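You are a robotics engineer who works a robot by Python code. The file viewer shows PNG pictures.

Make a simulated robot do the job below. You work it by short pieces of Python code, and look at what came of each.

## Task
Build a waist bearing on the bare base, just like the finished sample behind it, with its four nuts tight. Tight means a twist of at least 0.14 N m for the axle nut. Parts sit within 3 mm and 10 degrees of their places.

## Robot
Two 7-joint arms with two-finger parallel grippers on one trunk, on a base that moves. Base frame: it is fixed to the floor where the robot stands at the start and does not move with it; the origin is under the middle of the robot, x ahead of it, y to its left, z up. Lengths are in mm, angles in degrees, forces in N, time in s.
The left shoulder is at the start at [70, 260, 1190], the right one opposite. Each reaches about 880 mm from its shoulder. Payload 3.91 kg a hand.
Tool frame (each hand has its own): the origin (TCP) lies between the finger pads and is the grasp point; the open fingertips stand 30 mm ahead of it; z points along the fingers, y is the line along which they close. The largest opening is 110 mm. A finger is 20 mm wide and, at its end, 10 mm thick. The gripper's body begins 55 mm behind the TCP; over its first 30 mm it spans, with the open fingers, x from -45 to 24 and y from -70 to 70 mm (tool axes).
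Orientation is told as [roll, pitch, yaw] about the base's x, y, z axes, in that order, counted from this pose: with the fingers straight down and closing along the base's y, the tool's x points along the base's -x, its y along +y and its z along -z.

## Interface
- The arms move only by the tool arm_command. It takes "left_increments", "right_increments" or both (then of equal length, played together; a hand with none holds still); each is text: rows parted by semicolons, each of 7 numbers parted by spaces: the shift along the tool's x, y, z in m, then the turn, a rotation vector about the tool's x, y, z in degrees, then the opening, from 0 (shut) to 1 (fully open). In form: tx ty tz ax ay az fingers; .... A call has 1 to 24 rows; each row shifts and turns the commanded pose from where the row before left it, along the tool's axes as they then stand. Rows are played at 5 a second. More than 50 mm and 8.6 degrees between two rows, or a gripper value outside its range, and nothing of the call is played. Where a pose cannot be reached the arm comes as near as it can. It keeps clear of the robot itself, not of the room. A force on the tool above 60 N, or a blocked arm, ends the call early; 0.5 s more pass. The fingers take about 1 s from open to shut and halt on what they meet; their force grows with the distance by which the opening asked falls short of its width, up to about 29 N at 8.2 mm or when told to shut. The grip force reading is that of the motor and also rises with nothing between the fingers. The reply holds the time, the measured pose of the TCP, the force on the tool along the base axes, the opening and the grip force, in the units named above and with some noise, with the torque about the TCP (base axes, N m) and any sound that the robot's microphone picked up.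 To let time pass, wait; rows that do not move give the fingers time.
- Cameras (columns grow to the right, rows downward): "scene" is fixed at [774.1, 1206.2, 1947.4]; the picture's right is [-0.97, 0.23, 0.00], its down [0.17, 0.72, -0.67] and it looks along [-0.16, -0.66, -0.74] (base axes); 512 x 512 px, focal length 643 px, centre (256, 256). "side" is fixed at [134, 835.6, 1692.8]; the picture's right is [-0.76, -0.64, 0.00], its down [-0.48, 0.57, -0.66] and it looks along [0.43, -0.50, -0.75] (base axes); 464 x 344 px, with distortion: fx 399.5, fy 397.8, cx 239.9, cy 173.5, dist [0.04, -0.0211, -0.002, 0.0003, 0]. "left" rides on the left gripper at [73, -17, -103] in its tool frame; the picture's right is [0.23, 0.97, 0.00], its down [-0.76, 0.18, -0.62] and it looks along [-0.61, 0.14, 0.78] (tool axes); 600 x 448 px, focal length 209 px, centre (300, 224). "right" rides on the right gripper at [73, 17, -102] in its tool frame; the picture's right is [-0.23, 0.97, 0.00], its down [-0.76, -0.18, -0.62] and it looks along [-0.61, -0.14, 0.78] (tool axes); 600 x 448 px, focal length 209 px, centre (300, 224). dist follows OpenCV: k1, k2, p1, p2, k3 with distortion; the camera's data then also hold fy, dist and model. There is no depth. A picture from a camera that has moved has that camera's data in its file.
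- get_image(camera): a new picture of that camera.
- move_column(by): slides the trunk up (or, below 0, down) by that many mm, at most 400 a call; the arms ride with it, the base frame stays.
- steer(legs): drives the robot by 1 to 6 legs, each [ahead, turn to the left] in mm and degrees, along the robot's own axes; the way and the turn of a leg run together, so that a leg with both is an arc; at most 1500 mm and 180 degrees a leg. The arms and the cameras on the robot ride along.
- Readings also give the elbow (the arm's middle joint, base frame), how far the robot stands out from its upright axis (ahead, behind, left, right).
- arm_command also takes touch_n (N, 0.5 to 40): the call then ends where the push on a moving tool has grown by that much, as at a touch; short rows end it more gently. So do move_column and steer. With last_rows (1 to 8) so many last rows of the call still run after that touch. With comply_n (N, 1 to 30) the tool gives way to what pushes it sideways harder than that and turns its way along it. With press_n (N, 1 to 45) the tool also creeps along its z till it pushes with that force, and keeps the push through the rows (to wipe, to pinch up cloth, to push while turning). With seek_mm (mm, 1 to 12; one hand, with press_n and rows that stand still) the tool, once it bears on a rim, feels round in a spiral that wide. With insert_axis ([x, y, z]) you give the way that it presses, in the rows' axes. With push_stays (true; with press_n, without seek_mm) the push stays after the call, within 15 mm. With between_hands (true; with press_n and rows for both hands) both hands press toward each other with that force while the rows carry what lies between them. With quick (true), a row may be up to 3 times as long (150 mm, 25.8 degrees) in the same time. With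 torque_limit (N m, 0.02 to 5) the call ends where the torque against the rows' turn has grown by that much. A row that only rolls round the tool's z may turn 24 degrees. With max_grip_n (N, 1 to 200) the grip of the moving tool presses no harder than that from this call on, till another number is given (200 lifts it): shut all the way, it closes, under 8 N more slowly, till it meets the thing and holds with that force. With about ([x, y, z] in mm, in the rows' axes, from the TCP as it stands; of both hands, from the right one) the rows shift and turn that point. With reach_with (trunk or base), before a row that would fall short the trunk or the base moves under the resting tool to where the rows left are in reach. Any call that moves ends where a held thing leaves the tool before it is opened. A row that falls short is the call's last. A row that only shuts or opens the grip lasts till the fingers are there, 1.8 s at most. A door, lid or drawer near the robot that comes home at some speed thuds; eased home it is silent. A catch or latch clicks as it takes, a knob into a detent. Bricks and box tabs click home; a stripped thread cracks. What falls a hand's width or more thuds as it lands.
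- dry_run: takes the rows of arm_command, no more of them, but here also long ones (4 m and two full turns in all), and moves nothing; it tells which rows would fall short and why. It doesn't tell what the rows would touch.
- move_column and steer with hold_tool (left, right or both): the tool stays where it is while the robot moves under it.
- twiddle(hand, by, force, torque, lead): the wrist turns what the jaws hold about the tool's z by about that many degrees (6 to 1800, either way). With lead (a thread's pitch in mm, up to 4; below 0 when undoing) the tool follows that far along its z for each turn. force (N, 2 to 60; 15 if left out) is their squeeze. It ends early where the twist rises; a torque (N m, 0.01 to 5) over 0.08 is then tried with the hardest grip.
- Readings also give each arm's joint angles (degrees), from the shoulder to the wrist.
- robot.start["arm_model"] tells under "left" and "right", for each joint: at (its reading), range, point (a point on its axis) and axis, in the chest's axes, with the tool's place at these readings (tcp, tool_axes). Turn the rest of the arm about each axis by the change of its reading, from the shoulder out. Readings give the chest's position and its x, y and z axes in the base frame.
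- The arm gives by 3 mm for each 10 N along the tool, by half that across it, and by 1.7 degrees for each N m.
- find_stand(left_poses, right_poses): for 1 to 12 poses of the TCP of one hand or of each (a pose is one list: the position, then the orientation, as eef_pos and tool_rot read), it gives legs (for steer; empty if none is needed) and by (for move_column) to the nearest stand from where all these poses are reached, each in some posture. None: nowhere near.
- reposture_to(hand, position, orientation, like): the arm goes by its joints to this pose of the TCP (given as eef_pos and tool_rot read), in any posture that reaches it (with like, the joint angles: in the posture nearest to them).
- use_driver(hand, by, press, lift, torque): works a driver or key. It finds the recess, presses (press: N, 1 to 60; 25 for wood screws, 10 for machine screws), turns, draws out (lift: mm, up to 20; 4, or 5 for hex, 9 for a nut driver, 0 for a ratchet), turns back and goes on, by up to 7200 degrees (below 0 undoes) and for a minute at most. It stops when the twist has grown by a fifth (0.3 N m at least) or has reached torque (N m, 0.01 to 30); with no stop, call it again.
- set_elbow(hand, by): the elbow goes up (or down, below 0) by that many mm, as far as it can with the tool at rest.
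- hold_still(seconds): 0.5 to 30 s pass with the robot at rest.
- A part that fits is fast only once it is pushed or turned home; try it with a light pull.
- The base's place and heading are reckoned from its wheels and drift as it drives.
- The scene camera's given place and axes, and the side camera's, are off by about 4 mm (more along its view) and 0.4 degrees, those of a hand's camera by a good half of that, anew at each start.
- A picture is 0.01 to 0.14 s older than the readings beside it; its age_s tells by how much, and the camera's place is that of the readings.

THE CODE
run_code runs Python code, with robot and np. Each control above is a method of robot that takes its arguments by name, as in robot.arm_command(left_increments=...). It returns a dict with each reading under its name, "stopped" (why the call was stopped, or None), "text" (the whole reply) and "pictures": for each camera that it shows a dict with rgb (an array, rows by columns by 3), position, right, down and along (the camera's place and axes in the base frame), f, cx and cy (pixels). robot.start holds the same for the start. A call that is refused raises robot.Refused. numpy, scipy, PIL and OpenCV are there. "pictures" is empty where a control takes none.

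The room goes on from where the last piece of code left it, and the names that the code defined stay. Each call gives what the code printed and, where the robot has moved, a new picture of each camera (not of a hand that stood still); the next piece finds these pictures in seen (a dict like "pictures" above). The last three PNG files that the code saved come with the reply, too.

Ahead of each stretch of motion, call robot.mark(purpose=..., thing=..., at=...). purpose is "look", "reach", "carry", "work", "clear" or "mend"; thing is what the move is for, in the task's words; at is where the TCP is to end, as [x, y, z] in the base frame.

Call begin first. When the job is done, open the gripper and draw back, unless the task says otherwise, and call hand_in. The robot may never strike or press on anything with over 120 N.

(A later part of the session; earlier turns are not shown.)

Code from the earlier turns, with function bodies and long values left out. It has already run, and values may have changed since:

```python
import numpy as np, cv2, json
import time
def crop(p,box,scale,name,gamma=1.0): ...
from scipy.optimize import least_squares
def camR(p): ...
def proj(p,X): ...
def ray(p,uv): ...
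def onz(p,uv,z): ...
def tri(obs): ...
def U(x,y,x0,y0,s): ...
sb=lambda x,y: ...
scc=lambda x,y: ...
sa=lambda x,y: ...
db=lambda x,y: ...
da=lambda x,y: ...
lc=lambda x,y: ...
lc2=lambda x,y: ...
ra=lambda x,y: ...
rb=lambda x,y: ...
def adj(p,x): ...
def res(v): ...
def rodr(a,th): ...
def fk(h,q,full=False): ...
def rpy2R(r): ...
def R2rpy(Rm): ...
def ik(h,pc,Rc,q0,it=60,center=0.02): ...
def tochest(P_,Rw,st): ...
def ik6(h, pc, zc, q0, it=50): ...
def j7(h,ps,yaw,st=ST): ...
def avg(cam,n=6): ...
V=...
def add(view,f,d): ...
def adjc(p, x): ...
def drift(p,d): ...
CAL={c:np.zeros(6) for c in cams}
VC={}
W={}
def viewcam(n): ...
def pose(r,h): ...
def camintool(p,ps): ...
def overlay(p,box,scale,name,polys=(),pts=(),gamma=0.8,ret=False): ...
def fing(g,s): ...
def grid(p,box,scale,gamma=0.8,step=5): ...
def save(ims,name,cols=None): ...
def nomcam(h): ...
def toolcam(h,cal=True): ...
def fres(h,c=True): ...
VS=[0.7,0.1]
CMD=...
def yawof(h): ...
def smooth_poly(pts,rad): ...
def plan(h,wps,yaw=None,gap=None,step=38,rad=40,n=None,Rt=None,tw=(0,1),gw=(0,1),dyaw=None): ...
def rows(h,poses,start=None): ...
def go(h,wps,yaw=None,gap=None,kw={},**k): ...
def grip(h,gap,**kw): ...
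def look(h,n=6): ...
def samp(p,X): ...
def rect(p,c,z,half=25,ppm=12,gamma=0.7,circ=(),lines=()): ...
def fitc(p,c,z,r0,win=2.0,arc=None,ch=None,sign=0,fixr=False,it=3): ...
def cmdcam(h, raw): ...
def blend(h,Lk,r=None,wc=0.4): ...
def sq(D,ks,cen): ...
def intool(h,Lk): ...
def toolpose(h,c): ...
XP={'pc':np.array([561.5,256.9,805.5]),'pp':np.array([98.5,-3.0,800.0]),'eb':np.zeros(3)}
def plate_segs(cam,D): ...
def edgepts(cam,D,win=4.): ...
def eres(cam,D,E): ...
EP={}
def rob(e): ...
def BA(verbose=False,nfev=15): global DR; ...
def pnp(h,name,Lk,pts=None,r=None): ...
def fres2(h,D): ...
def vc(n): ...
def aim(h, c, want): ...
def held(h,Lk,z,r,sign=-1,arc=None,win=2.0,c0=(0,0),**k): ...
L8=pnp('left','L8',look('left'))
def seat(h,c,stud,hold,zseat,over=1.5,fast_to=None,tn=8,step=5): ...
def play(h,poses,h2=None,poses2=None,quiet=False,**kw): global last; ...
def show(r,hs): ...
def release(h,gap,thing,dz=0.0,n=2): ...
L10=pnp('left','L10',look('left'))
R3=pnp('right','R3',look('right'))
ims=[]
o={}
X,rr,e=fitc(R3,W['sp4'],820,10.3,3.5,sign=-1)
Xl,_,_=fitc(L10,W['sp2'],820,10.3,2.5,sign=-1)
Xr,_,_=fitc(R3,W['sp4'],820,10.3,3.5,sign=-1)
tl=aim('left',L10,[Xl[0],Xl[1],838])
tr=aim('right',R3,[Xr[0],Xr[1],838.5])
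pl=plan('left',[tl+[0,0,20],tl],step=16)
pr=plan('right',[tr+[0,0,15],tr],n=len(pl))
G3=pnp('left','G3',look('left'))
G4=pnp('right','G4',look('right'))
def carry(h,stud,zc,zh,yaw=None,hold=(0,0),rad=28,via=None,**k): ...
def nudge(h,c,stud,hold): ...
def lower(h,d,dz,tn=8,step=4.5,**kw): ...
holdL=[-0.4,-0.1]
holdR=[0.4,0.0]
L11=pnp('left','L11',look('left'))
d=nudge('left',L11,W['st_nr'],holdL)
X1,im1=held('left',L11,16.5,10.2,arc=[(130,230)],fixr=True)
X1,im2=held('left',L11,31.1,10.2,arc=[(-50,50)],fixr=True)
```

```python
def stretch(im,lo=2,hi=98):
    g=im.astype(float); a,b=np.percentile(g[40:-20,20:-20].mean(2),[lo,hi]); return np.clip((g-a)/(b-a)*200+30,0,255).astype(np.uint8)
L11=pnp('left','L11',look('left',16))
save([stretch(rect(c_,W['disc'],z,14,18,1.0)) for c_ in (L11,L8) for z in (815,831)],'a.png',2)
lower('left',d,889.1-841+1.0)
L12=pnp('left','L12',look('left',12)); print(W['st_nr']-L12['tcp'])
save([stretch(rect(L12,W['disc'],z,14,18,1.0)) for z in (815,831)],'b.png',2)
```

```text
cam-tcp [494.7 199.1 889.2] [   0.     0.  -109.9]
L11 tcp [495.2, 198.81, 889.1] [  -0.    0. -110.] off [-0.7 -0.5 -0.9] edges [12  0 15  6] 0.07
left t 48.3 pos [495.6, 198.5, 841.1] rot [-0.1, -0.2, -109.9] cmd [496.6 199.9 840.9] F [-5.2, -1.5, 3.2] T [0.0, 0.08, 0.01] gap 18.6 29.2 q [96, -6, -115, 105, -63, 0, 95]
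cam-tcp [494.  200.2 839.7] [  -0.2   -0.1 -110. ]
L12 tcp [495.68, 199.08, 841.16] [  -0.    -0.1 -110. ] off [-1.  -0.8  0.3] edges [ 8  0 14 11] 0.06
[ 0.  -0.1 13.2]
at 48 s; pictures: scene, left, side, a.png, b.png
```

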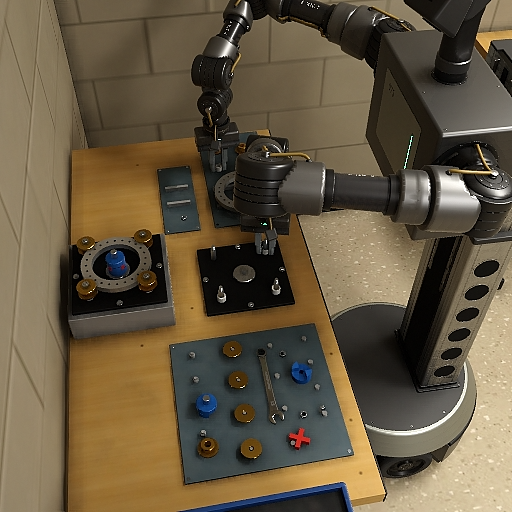

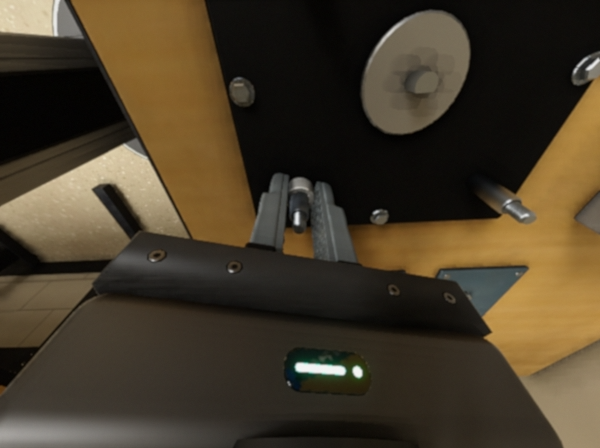

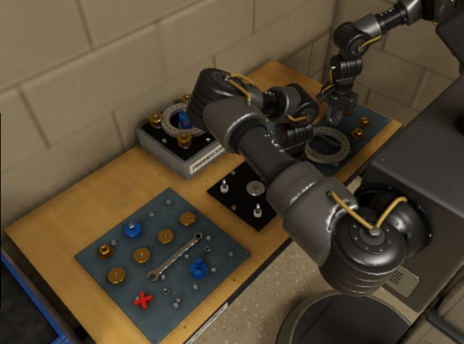

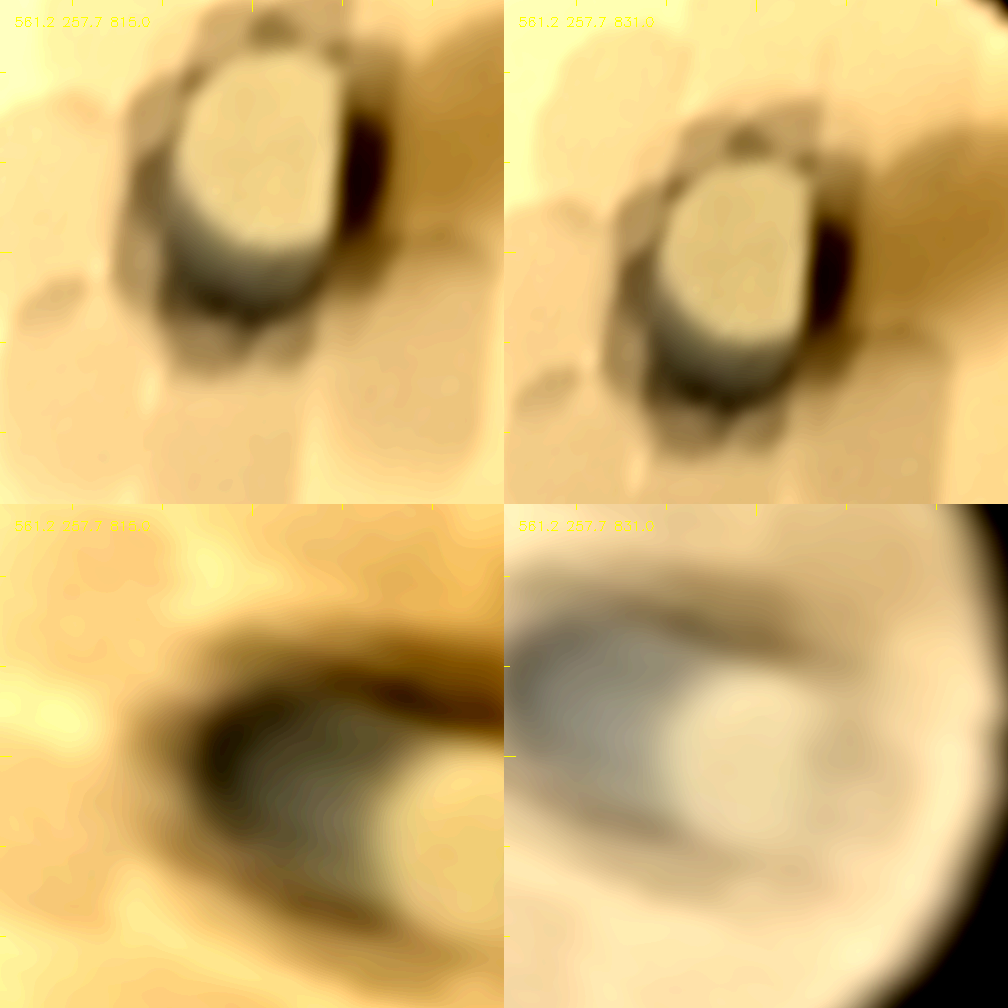

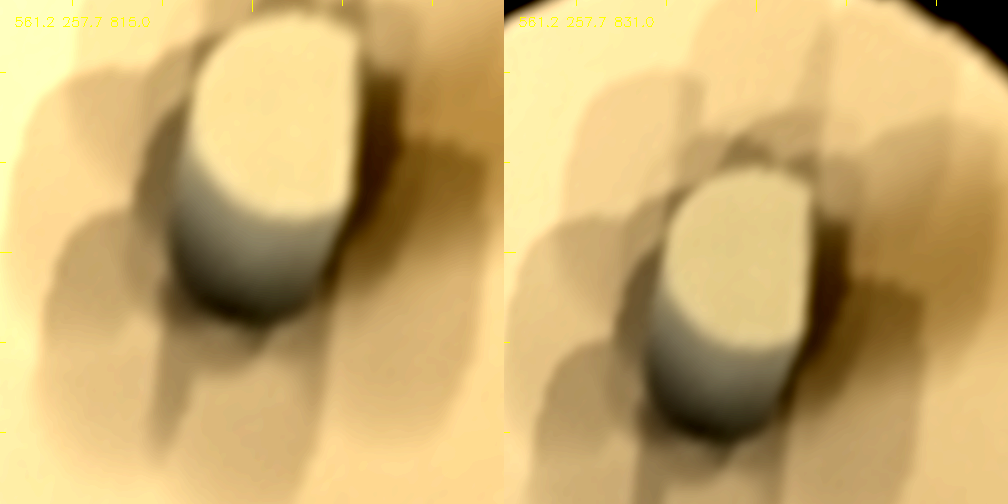

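```python
p=release('left',36,'spacer',dz=0.5)
robot.mark(purpose='carry',thing='spacer',at=[620,192.2,843])
print(W['lo1'])
pl=plan('left',[[p[0],p[1],925],[722.5,657.5,915],[722.5,657.5,872]],yaw=-90,gap=42,rad=30)
pr=carry('right',W['st_fr'],937,892,yaw=-90,hold=holdR,n=len(pl))
play('left',pl,'right',pr)
R4=pnp('right','R4',look('right')); L13=pnp('left','L13',look('left')); EP['L13']=[]
d=nudge('right',R4,W['st_fr'],holdR)
X1,im1=held('right',R4,18,10.2,arc=[(130,230)],fixr=True); X1,im2=held('right',R4,32.4,10.2,arc=[(-50,50)],fixr=True)
save([im1,im2],'a.png')
save([rect(L13,W['lo1'],z,28,10,0.6) for z in (809,823)],'b.png')
```

```text
[722.5 657.6 825.4]
left t 54.0 pos [723.4, 658.2, 871.0] rot [0.0, 0.1, -89.8] cmd [722.5 657.5 872. ] F [-0.2, 0.1, 0.2] T [-0.02, 0.01, -0.03] gap 41.8 0.0 q [100, 43, -125, 71, -65, 16, 35]
right t 54.0 pos [620.1, 190.5, 892.6] rot [0.1, -0.2, -90.0] cmd [620.  191.8 892. ] F [0.1, 0.7, 0.6] T [0.01, 0.01, -0.02] gap 19.0 28.8 q [99, -1, -112, 85, -68, 11, -99]
cam-tcp [621.4 190.3 892.9] [  0.  -0. -90.]
R4 tcp [620.3, 190.71, 892.71] [  0.   -0.1 -90. ] off [ 0.3 -1.1  0.7] edges [ 0  0 16  4] 0.04
cam-tcp [724.3 657.6 869.5] [  0.    0.  -89.8]
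L13 tcp [723.31, 657.75, 870.94] [  0.    0.  -89.9] off [ 0.8  0.2 -1.1] edges [0 0 0 0] 0.00
miss [-0.33, 1.13]
in hand [-0.28, -1.12, 18.0] 10.2 0.09
in hand [0.28, -0.61, 32.4] 10.2 0.05
at 54 s; pictures: scene, right, left, side, a.png, b.png
```

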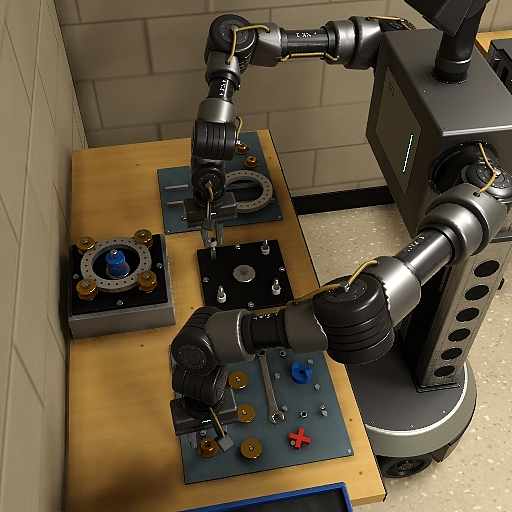

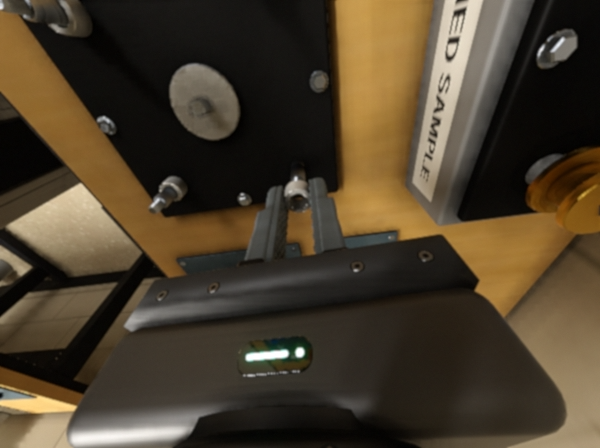

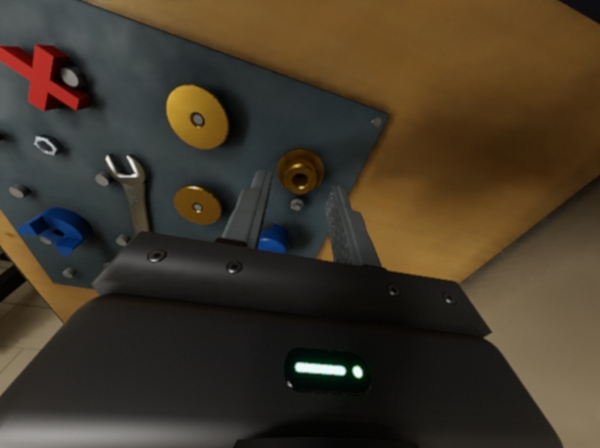

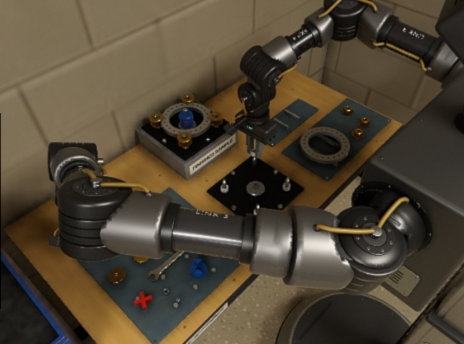

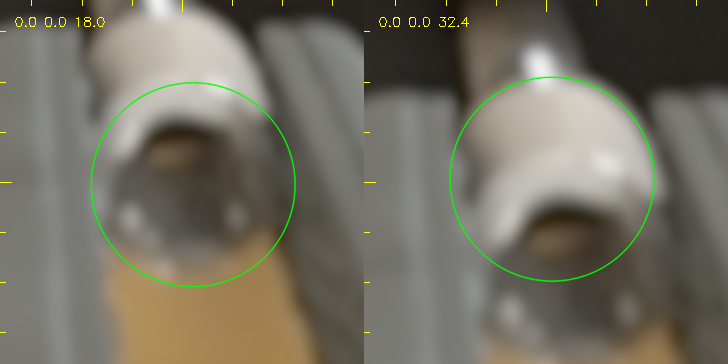

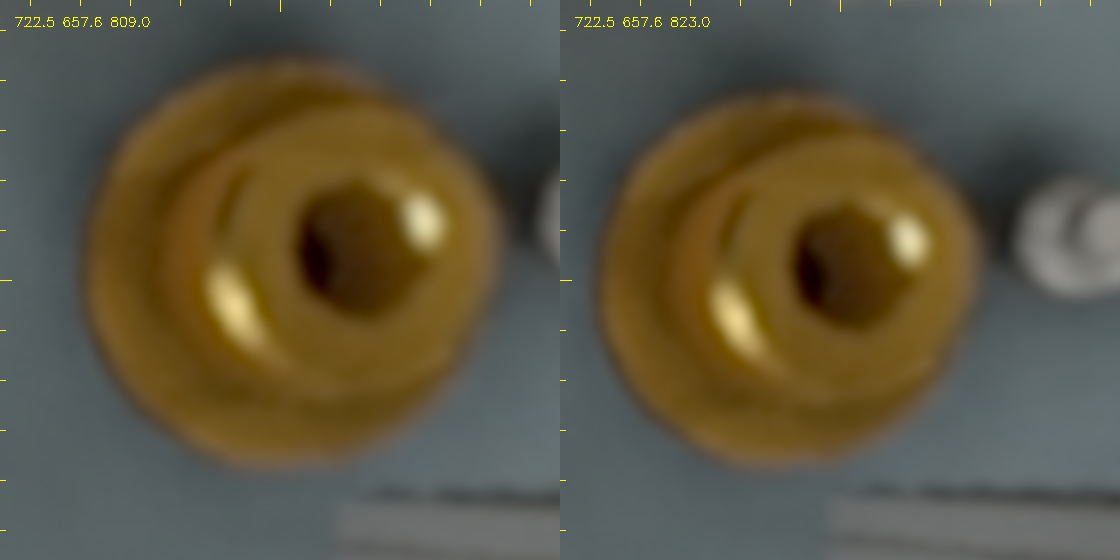

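```python
def discobs(n):
    c=viewcam(n); d=W['disc']-c['position']; a=np.degrees(np.arctan2(d[1],d[0]))
    X,rr,e=fitc(c,W['disc'],W['disc'][2],25,2.5,sign=-1,arc=[(a-110,a+110)]); print(n,'disc',X-W['disc'],round(rr,2),round(e,2)); return proj(c,X)[0]
for n in ['R4','L8','L11','L12']: add(n,lambda x,y:np.array([x,y]),{'disc':discobs(n)})
ims=[]
for n in ['R3','G4','right','R2','scene']:
    c=vc(n) if n!='scene' else viewcam(n)
    for z in [836,840]:
        X,rr,e=fitc(c,[500,-8],z,75,5,arc=[(190,350)] if n in('R3','G4') else None); X2,r2,e2=fitc(c,[500,-8],z,50,5,arc=[(190,350)] if n in('R3','G4') else None); print(n,X,round(rr,2),round(e,2),X2,round(r2,2),round(e2,2))
save([grid(R3,(0,0,330,170),3.6,0.7),grid(G4,(0,0,330,170),3.6,0.7)],'a.png',1)
save([grid(R4,(140,40,350,230),5,0.55)],'b.png')
```

```text
R4 disc [-0.9 -0.2  0. ] 26.31 0.07
L8 disc [-0.8 -1.4  0. ] 26.66 0.1
L11 disc [0.7 0.  0. ] 26.27 0.1
L12 disc [ 0.7 -0.1  0. ] 26.13 0.1
R3 [502.4 -11.3 836. ] 73.21 0.05 [502.3 -11.  836. ] 50.44 0.05
R3 [504.2 -12.4 840. ] 71.19 0.04 [504.1 -12.  840. ] 49.05 0.05
G4 [502.7 -11.6 836. ] 72.43 0.04 [502.7 -11.  836. ] 50.1 0.05
G4 [504.9 -13.  840. ] 69.82 0.04 [504.8 -12.5 840. ] 48.3 0.05
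right [498.   -8.7 836. ] 75.37 0.24 [498.6  -8.6 836. ] 50.22 0.3
right [495.6  -8.5 840. ] 74.69 0.24 [496.2  -8.4 840. ] 49.78 0.3
R2 [499.7  -6.6 836. ] 75.15 0.17 [499.2  -6.2 836. ] 49.71 0.35
R2 [498.3  -4.4 840. ] 74.46 0.18 [497.8  -4.  840. ] 49.28 0.36
scene [502.   -3.1 836. ] 74.63 0.26 [501.9  -3.  836. ] 51.41 0.24
scene [502.2  -0.7 840. ] 74.76 0.47 [504.1  -5.4 840. ] 53.01 0.66
at 54 s; pictures: a.png, b.png
```

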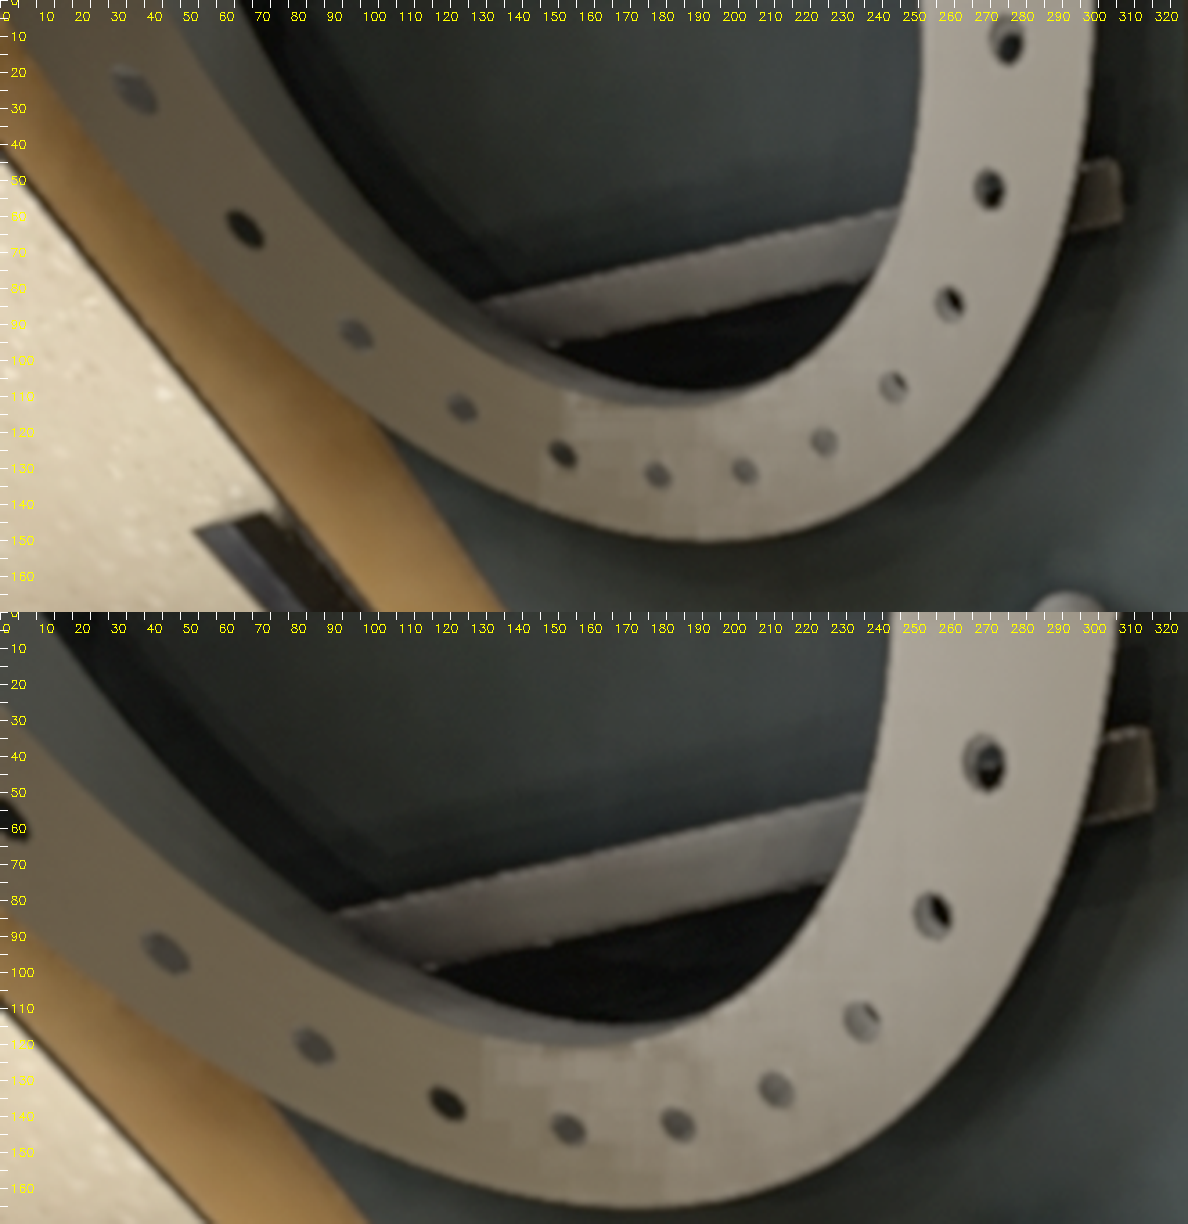

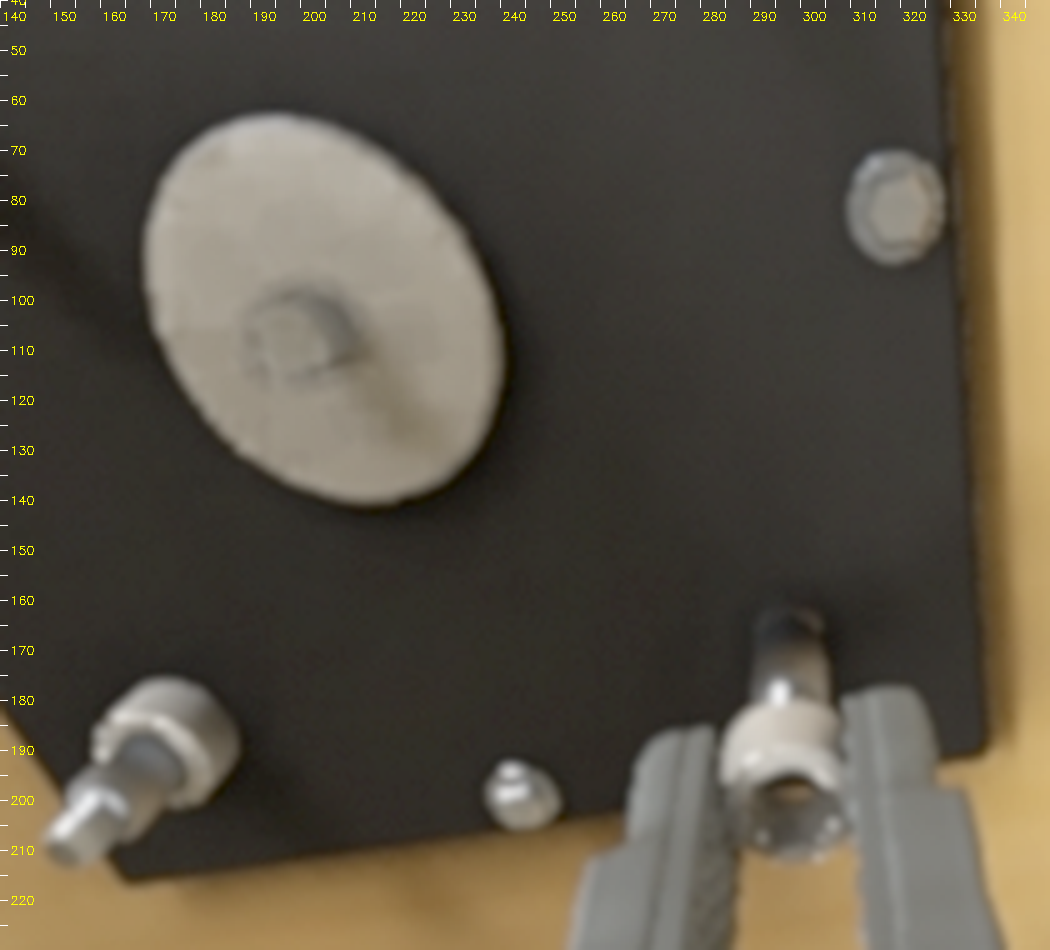

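```python
add('R4',lambda x,y:np.array([x,y]),{'st_nr':(153.9,209.2)})
for n in ['R3','G4','right','R2','scene']:
    c=viewcam(n); X,rr,e=fitc(c,[500.4,-9.5],831,75.5,3,arc=[(190,350)] if n in('R3','G4') else None); print(n,X,round(rr,2),round(e,2))
    add(n,lambda x,y:np.array([x,y]),{'ring':proj(c,X)[0]})
for n in ['L7','G2','L3','G1']: EP[n]=[]
t=time.time(); BA(True); print(time.time()-t)
for k in ['st_nl','st_nr','st_fl','st_fr','disc','ring','sp4','lo2','lo3','lo4']: print(k,W[k])
R4=vc('R4'); d=nudge('right',R4,W['st_fr'],holdR)
for n in ['L6','L9','L12']:
    c=vc(n); k={'L6':'st_nl','L9':'st_fl','L12':'st_nr'}[n]; print(n,c['Rt'].T@(W[k]-c['tcp']))
X1,im1=held('right',G4,18,10.2,arc=[(130,230)],fixr=True); X1,im2=held('right',R4,32.4,10.2,arc=[(-50,50)],fixr=True)
```

```text
R3 [500.2 -10.  831. ] 75.73 0.05
G4 [500.   -9.7 831. ] 75.72 0.03
right [501.   -9.1 831. ] 76.23 0.23
R2 [501.5  -9.5 831. ] 76.01 0.21
scene [500.9  -8.6 831. ] 74.96 0.25
{'left': array([-0.62,  0.39, -2.29, -0.14,  0.28, -0.12]), 'right': array([ 0.75, -0.28, -9.1 ,  0.17,  0.08,  0.08])} [-3.    3.74 -0.08] 179 {'pc': array([561.2 , 257.81, 809.83]), 'pp': array([ 99.33,  -3.34, 804.2 ]), 'eb': array([-0.28, -0.33,  0.  ]), 'fb': array([ 0.94, -0.02, -0.94])}
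left [-0.2   0.28 -0.1  -0.01  0.07 -0.01] 0.12
right [ 0.8  -0.5  -0.6   0.02  0.07 -0.06] 1.45
L1 [-0.2   1.05  0.07 -0.08 -0.01  0.05] 0.12
L2 [ 0.16  0.33  0.05 -0.03 -0.03 -0.02] 0.14
R2 [-0.11 -0.44 -0.64  0.06  0.01  0.01] 0.17
L3 [-0.36 -0.1   0.01  0.02 -0.02 -0.03] 
G1 [-0.52  0.03 -0.53 -0.02  0.04  0.02] 
L4 [ 0.47  0.02  0.07 -0.02  0.04 -0.  ] 0.09
L5 [ 0.59  0.13  0.15 -0.01  0.04  0.01] 0.1
L6 [ 0.05  0.18  0.29 -0.01 -0.02  0.02] 0.07
L7 [-0.13 -0.6   0.11  0.03 -0.01  0.01] 
G2 [ 0.  0.  0. -0.  0. -0.] 
L8 [ 0.41 -0.2   0.75  0.02  0.04  0.04] 0.11
L9 [-0.42  0.88 -0.21 -0.03 -0.04 -0.02] 0.07
L10 [-0.31  0.13 -0.04 -0.03 -0.    0.  ] 
R3 [-0.07 -0.57 -0.22  0.03 -0.02  0.02] 
G3 [ 0. -0.  0. -0.  0.  0.] 
G4 [ 0.2  -0.33 -0.23  0.02 -0.    0.02] 
L11 [-0.1  -0.21  0.62  0.01 -0.02  0.  ] 0.08
L12 [ 0.12  0.43  0.   -0.03 -0.02  0.05] 0.08
R4 [ 0.13  0.2  -0.07 -0.02  0.01  0.01] 0.08
L13 [-0. -0. -0. -0. -0.  0.] 
13.814888715744019
st_nl [502.4 323.4 855. ]
st_nr [495.7 199.2 855. ]
st_fl [626.6 316.7 855. ]
st_fr [619.9 192.4 855. ]
disc [561.2 257.9 816.6]
ring [500.6  -9.3 831.9]
sp4 [ 545.  -130.1  819.1]
lo2 [ 448.9 -132.   823.2]
lo3 [ 461.  -194.2  823.1]
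lo4 [ 534.1 -212.1  822.9]
miss [-0.64, 1.23]
L6 [ -0.4  -0.  -14.9]
L9 [ -0.5  -0.6 -14.3]
L12 [ -0.    0.1 -14.1]
in hand [0.05, -0.02, 18.0] 10.2 0.05
in hand [0.08, -0.68, 32.4] 10.2 0.05
at 54 s; pictures: none, as the robot has not moved
```

```python
holdR=[0.1,-0.25]; d=nudge('right',R4,W['st_fr'],holdR)
lower('right',d,R4['tcp'][2]-842.6+1.0)
R5=pnp('right','R5',look('right')); print(R5['Rt'].T@(W['st_fr']-R5['tcp']))
L13=vc('L13')
X,rr,e=fitc(L13,W['lo1'],823,6.4,2,sign=1); print(X,rr,e)
X2,rr,e=fitc(L13,W['lo1'],806,20,2.5,arc=[(20,200)]); print(X2,rr,e)
X3,rr,e=fitc(L13,W['lo1'],823,13,2.5,arc=[(-120,-60)],fixr=True); print(X3,rr,e)
```

```text
miss [-0.39, 1.53]
right t 55.9 pos [620.8, 192.9, 873.4] rot [0.1, -0.2, -90.0] cmd [619.6 193.4 873.4] F [-0.3, 0.1, 0.1] T [0.0, 0.02, 0.02] gap 19.0 28.7 q [97, -2, -114, 84, -67, 10, -99]
["stopped in row 7 (right hand): the force on the tool changed by as much as was asked; the commanded pose now lies on the row's line, as far along as the tool got"]
cam-tcp [620.3 192.8 874.4] [  0.2  -0.  -90. ]
R5 tcp [619.96, 193.08, 873.67] [  0.1  -0.1 -90. ] off [ 0.4 -0.3  0.3] edges [ 1  0 15  3] 0.03
[-0.6 -0.1 18.7]
[723.6 656.3 823. ] 6.032722085811263 0.19612120537414696
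[723.8 656.8 806. ] 20.007229611937042 0.10286081713826947
[724.4 656.7 823. ] 13 0.13505919650308212
at 56 s; pictures: scene, right, side
```

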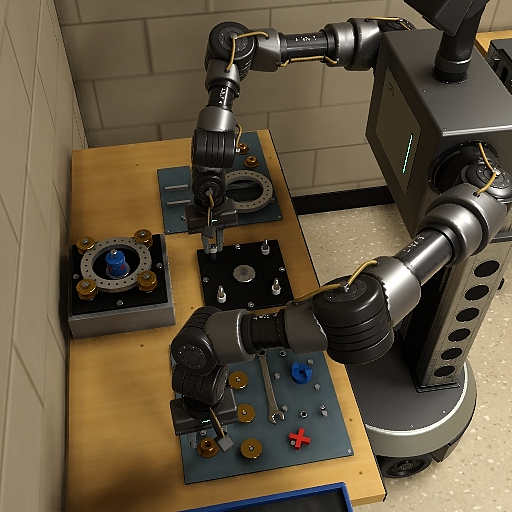

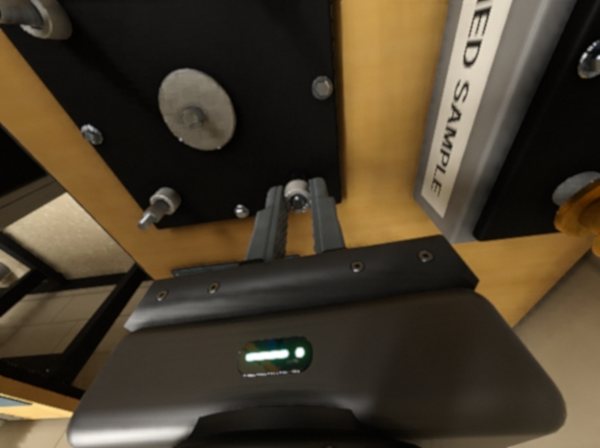

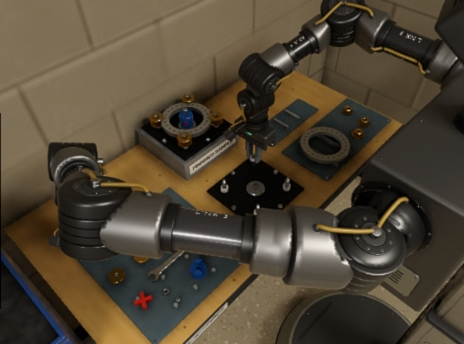

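```python
X1,im1=held('right',R5,18,10.2,arc=[(130,230)],fixr=True); X2,im2=held('right',R5,32.4,10.2,arc=[(-50,50)],fixr=True)
save([im1,im2],'a.png')
d=nudge('right',R5,W['st_fr'],[0.1,-0.2])
def shiftdown(h,d,dz,tn=8,step=4.5,up=0.3):
    p,Rm,g=CMD[h]; t=p+d; n=int(np.ceil((dz-2.5)/step))
    return play(h,[(t+[0,0,up],Rm,g),(t,Rm,g)]+[(t-[0,0,z],Rm,g) for z in np.linspace(2.5,dz,n+1)],touch_n=tn)
shiftdown('right',d,R5['tcp'][2]-842.6+1.0)
R6=pnp('right','R6',look('right')); print(R6['Rt'].T@(W['st_fr']-R6['tcp']))
```

```text
in hand [-0.05, -0.43, 18.0] 10.2 0.14
in hand [0.2, -0.48, 32.4] 10.2 0.05
miss [0.13, -0.75]
right t 57.4 pos [620.6, 192.4, 873.4] rot [0.1, -0.2, -90.0] cmd [619.7 192.6 873.4] F [0.0, -0.5, 0.4] T [0.01, 0.01, 0.01] gap 19.0 29.1 q [97, -2, -113, 84, -67, 10, -99]
["stopped in row 5 (right hand): the force on the tool changed by as much as was asked; the commanded pose now lies on the row's line, as far along as the tool got"]
cam-tcp [620.2 192.3 874.3] [  0.2  -0.1 -90. ]
R6 tcp [619.88, 192.6, 873.56] [  0.1  -0.1 -90. ] off [ 0.2 -0.   0.2] edges [ 1  0 15  4] 0.03
[-0.1 -0.  18.6]
at 57 s; pictures: scene, side, a.png
```

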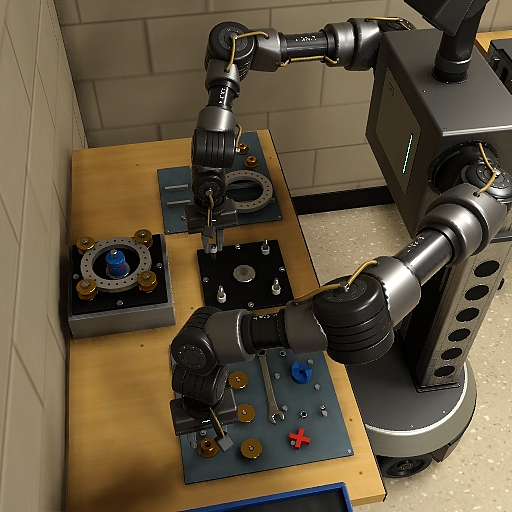

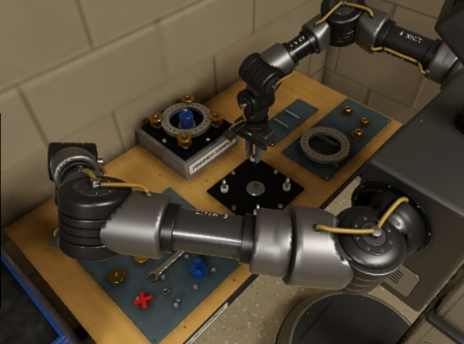

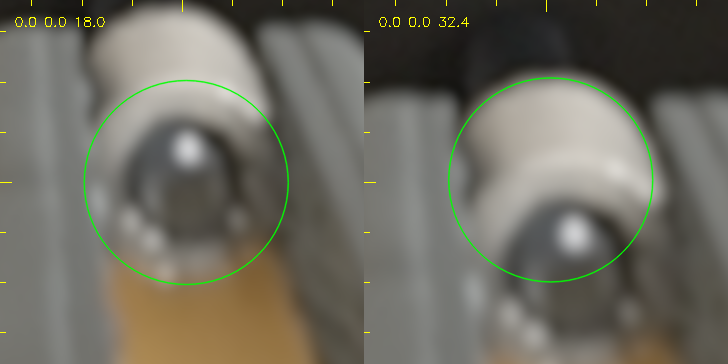

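```python
R6=pnp('right','R6',look('right',16))
tc=intool('right',R6)
save([rect(tc,[0,0],18.3,12,25,0.7,circ=[([0,0],6.3)]),stretch(rect(tc,[0,0],18.3,12,25,0.7),5,70)],'a.png')
```

```text
cam-tcp [620.2 192.3 874.3] [  0.2  -0.1 -90. ]
R6 tcp [619.89, 192.53, 873.6] [  0.1  -0.1 -90. ] off [ 0.2 -0.1  0.2] edges [ 1  0 15  3] 0.04
at 57 s; pictures: a.png
```

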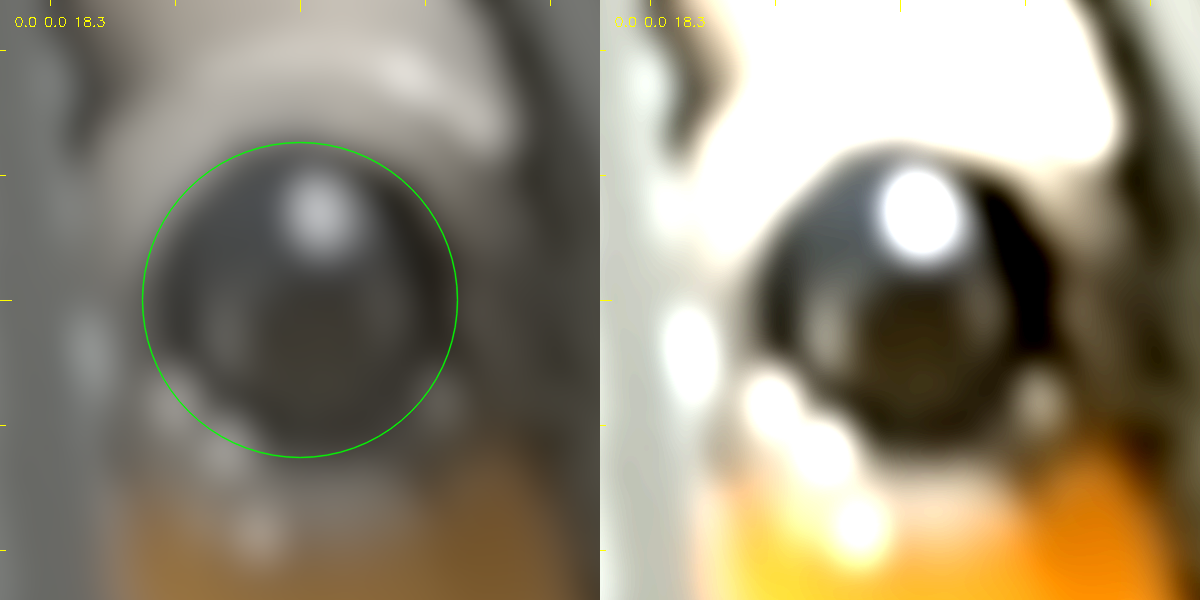

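```python
def pnp(h,name,Lk,pts=None,r=None,base=True):
    raw=blend(h,Lk,r); V[name]=(raw,h,0); VC[name]=np.zeros(6); pts=dict(pts or {}); E=[]; note=''
    near=base and np.linalg.norm(CMD[h][0][:2]-W['disc'][:2])<170
    for it in range(2):
        c=viewcam(name)
        if near:
            E=edgepts(c,XP)
            try:
                d=W['disc']-c['position']; a=np.degrees(np.arctan2(d[1],d[0])); u=proj(c,W['disc'])[0]
                X,rr,e=fitc(c,W['disc'],W['disc'][2],26,2.5,sign=-1,arc=[(a-120,a+120)])
                if USEDISC and e<0.15 and abs(rr-26)<0.5 and 0<u[1]<235: pts['disc']=proj(c,X)[0]; note='disc r%.2f'%rr
            except Exception as ex: pass
        def res(x):
            c=adjc(raw,CAL[h]+x); rr=[x[:3]/VS[0],x[3:]/VS[1],rob(eres(c,XP,E)/0.3)*0.6]
            for k,uv in pts.items(): rr.append(rob((proj(c,W[k])[0]-uv)/0.15))
            return np.concatenate(rr)
        VC[name]=least_squares(res,VC[name]).x
    EP[name]=E; c=vc(name); e=eres(c,XP,E)
    print(name,'tcp',np.round(c['tcp'],2).tolist(),R2rpy(c['Rt']),'off',c['tcp']-CMD[h][0],'edges',np.bincount([x[0] for x in E],minlength=4),'%.2f'%(np.median(np.abs(e)) if len(e) else 0),note,{k:np.round(proj(c,W[k])[0]-uv,2).tolist() for k,uv in pts.items()})
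    return c
USEDISC=True
R6=pnp('right','R6',look('right',8)); print(R6['Rt'].T@(W['st_fr']-R6['tcp']))
def cyl(c,X,r,z):
    t=np.linspace(0,2*np.pi,40); return proj(c,np.stack([X[0]+r*np.cos(t),X[1]+r*np.sin(t),np.full(40,z)],1))
def studpl(c,k): return [(cyl(c,W[k],r,z),(0,255,0)) for r,z in [(3,W[k][2]),(6,841.5),(6,810)]]
ims=[]
for c,k in [(R6,'st_fr'),(R6,'st_nr'),(vc('R4'),'st_fr'),(vc('L12'),'st_fr'),(vc('L12'),'st_nr'),(vc('L9'),'st_fl')]:
    u=proj(c,W[k]-[0,0,15])[0].astype(int); ims.append(overlay(c,(u[0]-33,u[1]-33,u[0]+33,u[1]+33),6,None,studpl(c,k),gamma=0.55,ret=True))
save(ims,'a.png',3)
```

```text
cam-tcp [620.2 192.3 874.3] [  0.2  -0.1 -90. ]
R6 tcp [617.48, 192.77, 870.85] [ -0.   -0.1 -90. ] off [-2.2  0.2 -2.5] edges [11  0 15  4] 0.31 disc r25.95 {'disc': [2.02, -0.22]}
[-0.3  2.4 15.9]
at 57 s; pictures: a.png
```

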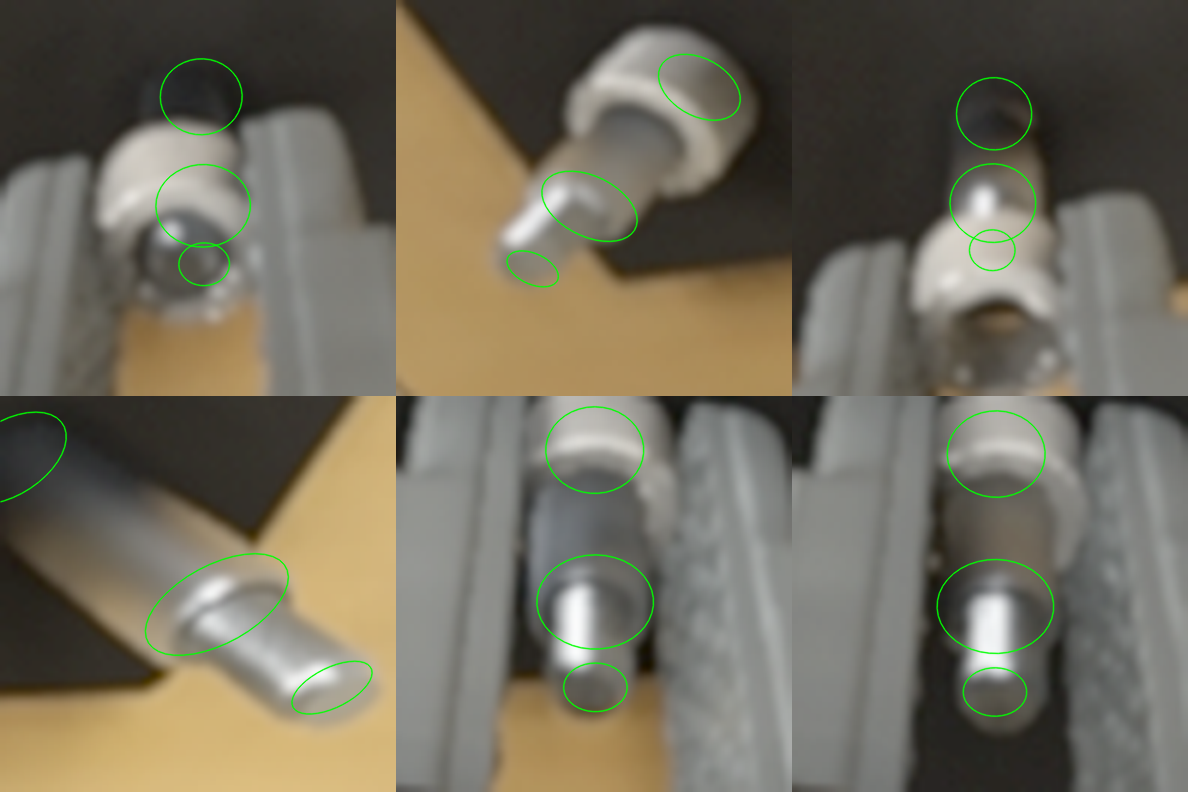

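```python
del V['R6']; EP.pop('R6')
shiftdown('right',np.array([-0.2,-0.8,0]),873.5-842.6+0.8,tn=15)
Lk=look('right'); tc=intool('right',Lk)
save([rect(tc,[0,0],18.3,20,14,0.7,circ=[([0,0],6.3)])],'a.png')
```

```text
right t 59.0 pos [620.0, 192.1, 872.6] rot [0.4, -0.1, -90.2] cmd [619.5 191.8 872.6] F [0.4, 0.2, -0.1] T [-0.01, -0.04, 0.01] gap 19.0 28.9 q [97, -1, -113, 84, -67, 9, -99]
["stopped in row 5 (right hand): the force on the tool changed by as much as was asked; the commanded pose now lies on the row's line, as far along as the tool got"]
cam-tcp [619.9 190.5 873.4] [  0.4  -0.1 -90. ]
at 59 s; pictures: scene, side, a.png
```

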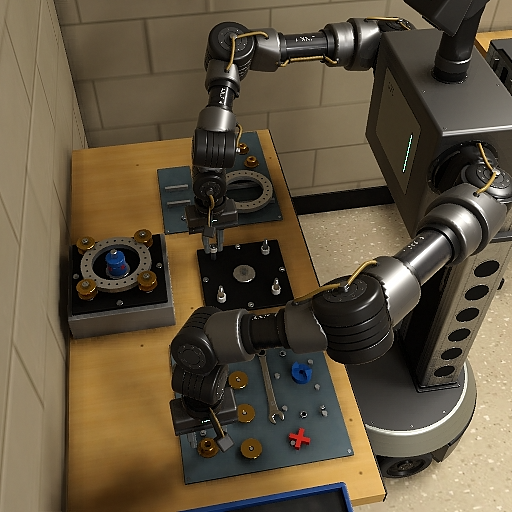

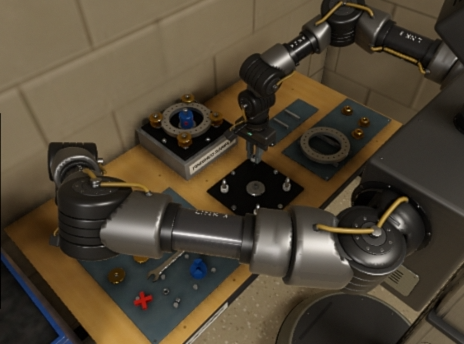

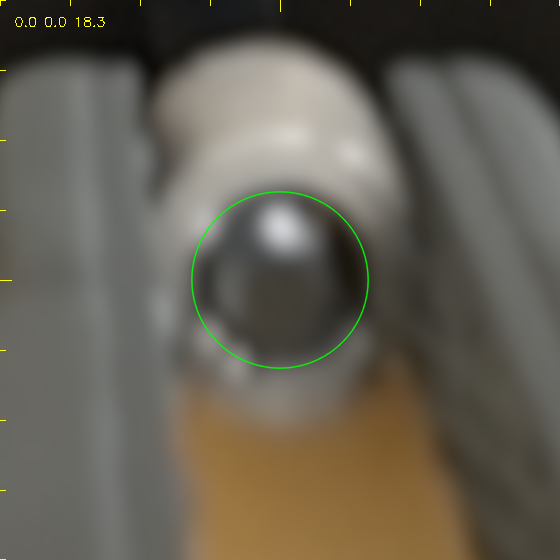

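```python
def still(h,n): return [tuple(CMD[h])]*n
robot.mark(purpose='work',thing='spacer',at=[620,192,843])
r=play('right',still('right',3),press_n=10,seek_mm=2)
print(r['text'].split('\n')[-3:])
Lk=look('right'); tc=intool('right',Lk)
save([rect(tc,[0,0],18.3,20,14,0.7,circ=[([0,0],6.3)])],'a.png')
```

```text
right t 80.5 pos [619.8, 189.9, 841.3] rot [0.1, 0.4, -90.9] cmd [619.8 189.9 841.3] F [2.2, 1.1, 7.8] T [0.08, -0.02, 0.01] gap 18.5 28.8 q [93, -1, -114, 82, -66, 7, -100]
['the right tool went since the first touch: [-0.2, -0.5, -0.7]']
['stands out: [643.0, 284.0, 578.0, 324.0]', 'chest position: [101.7, 249.3, 1189.2]', 'chest axes: [[0.9965, -0.0837, -0.0001], [0.0837, 0.9965, -0.0005], [0.0002, 0.0005, 1.0]]']
cam-tcp [619.3 188.6 841.4] [  0.    0.3 -91.1]
at 80 s; pictures: scene, right, side, a.png
```

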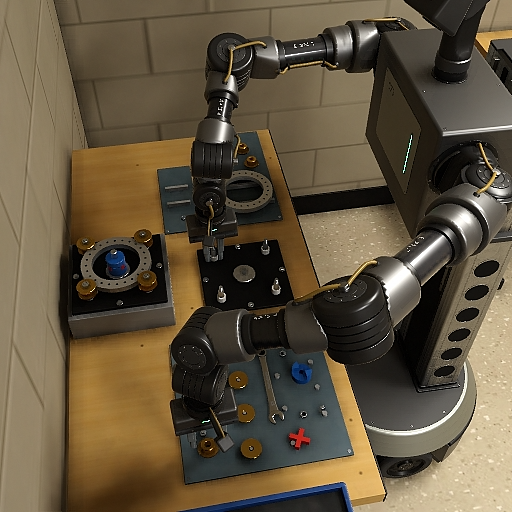

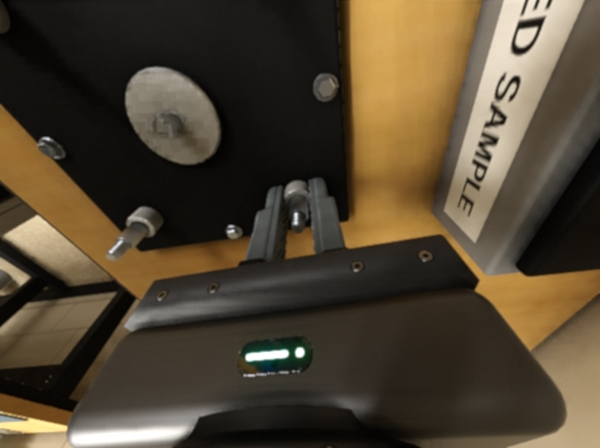

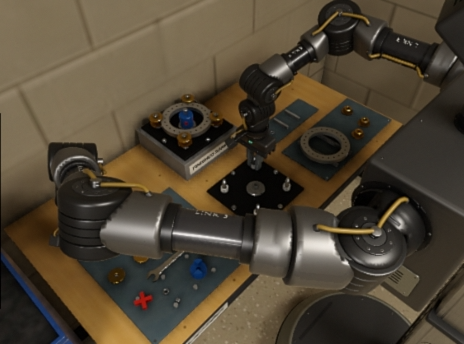

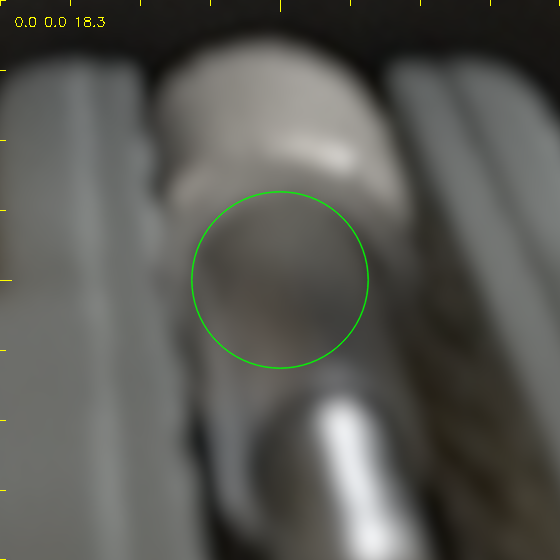

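```python
CMD['right'][1]=rpy2R([0.05,0.3,-90.9]); CMD['right'][0]=np.array([619.6,189.5,841.3])
_edgepts=edgepts
def edgepts(cam,D,win=3.):
    E=_edgepts(cam,D,win); out=[]
    for i in range(4):
        e=[x for x in E if x[0]==i]
        if len(e)>=3 and not (i==0 and cam['position'][0]>590 and cam['position'][0]<665): out+=e
    return out
R7=pnp('right','R7',look('right',10)); print(R7['Rt'].T@(W['st_fr']-R7['tcp']))
def studpl(c,k): return [(cyl(c,W[k],r,z),(0,255,0)) for r,z in [(3,855.8),(6,842),(6,824)]]
def studim(c,k,s=6,hw=33):
    u=proj(c,W[k]-[0,0,15])[0].astype(int); return overlay(c,(u[0]-hw,u[1]-hw,u[0]+hw,u[1]+hw),s,None,studpl(c,k),gamma=0.55,ret=True)
save([studim(c,k) for c,k in [(R7,'st_fr'),(R7,'st_nr'),(vc('R4'),'st_nr'),(vc('L12'),'st_fr'),(vc('L9'),'st_nl'),(vc('L6'),'st_fl')]],'a.png',3)
```

```text
cam-tcp [619.3 188.6 841.4] [  0.    0.3 -91.1]
R7 tcp [619.48, 190.16, 840.69] [  0.1   0.4 -90.9] off [-0.1  0.7 -0.6] edges [ 0  0 11  9] 0.09 disc r26.10 {'disc': [-0.05, -0.0]}
[  2.4   0.4 -14.3]
at 80 s; pictures: a.png
```

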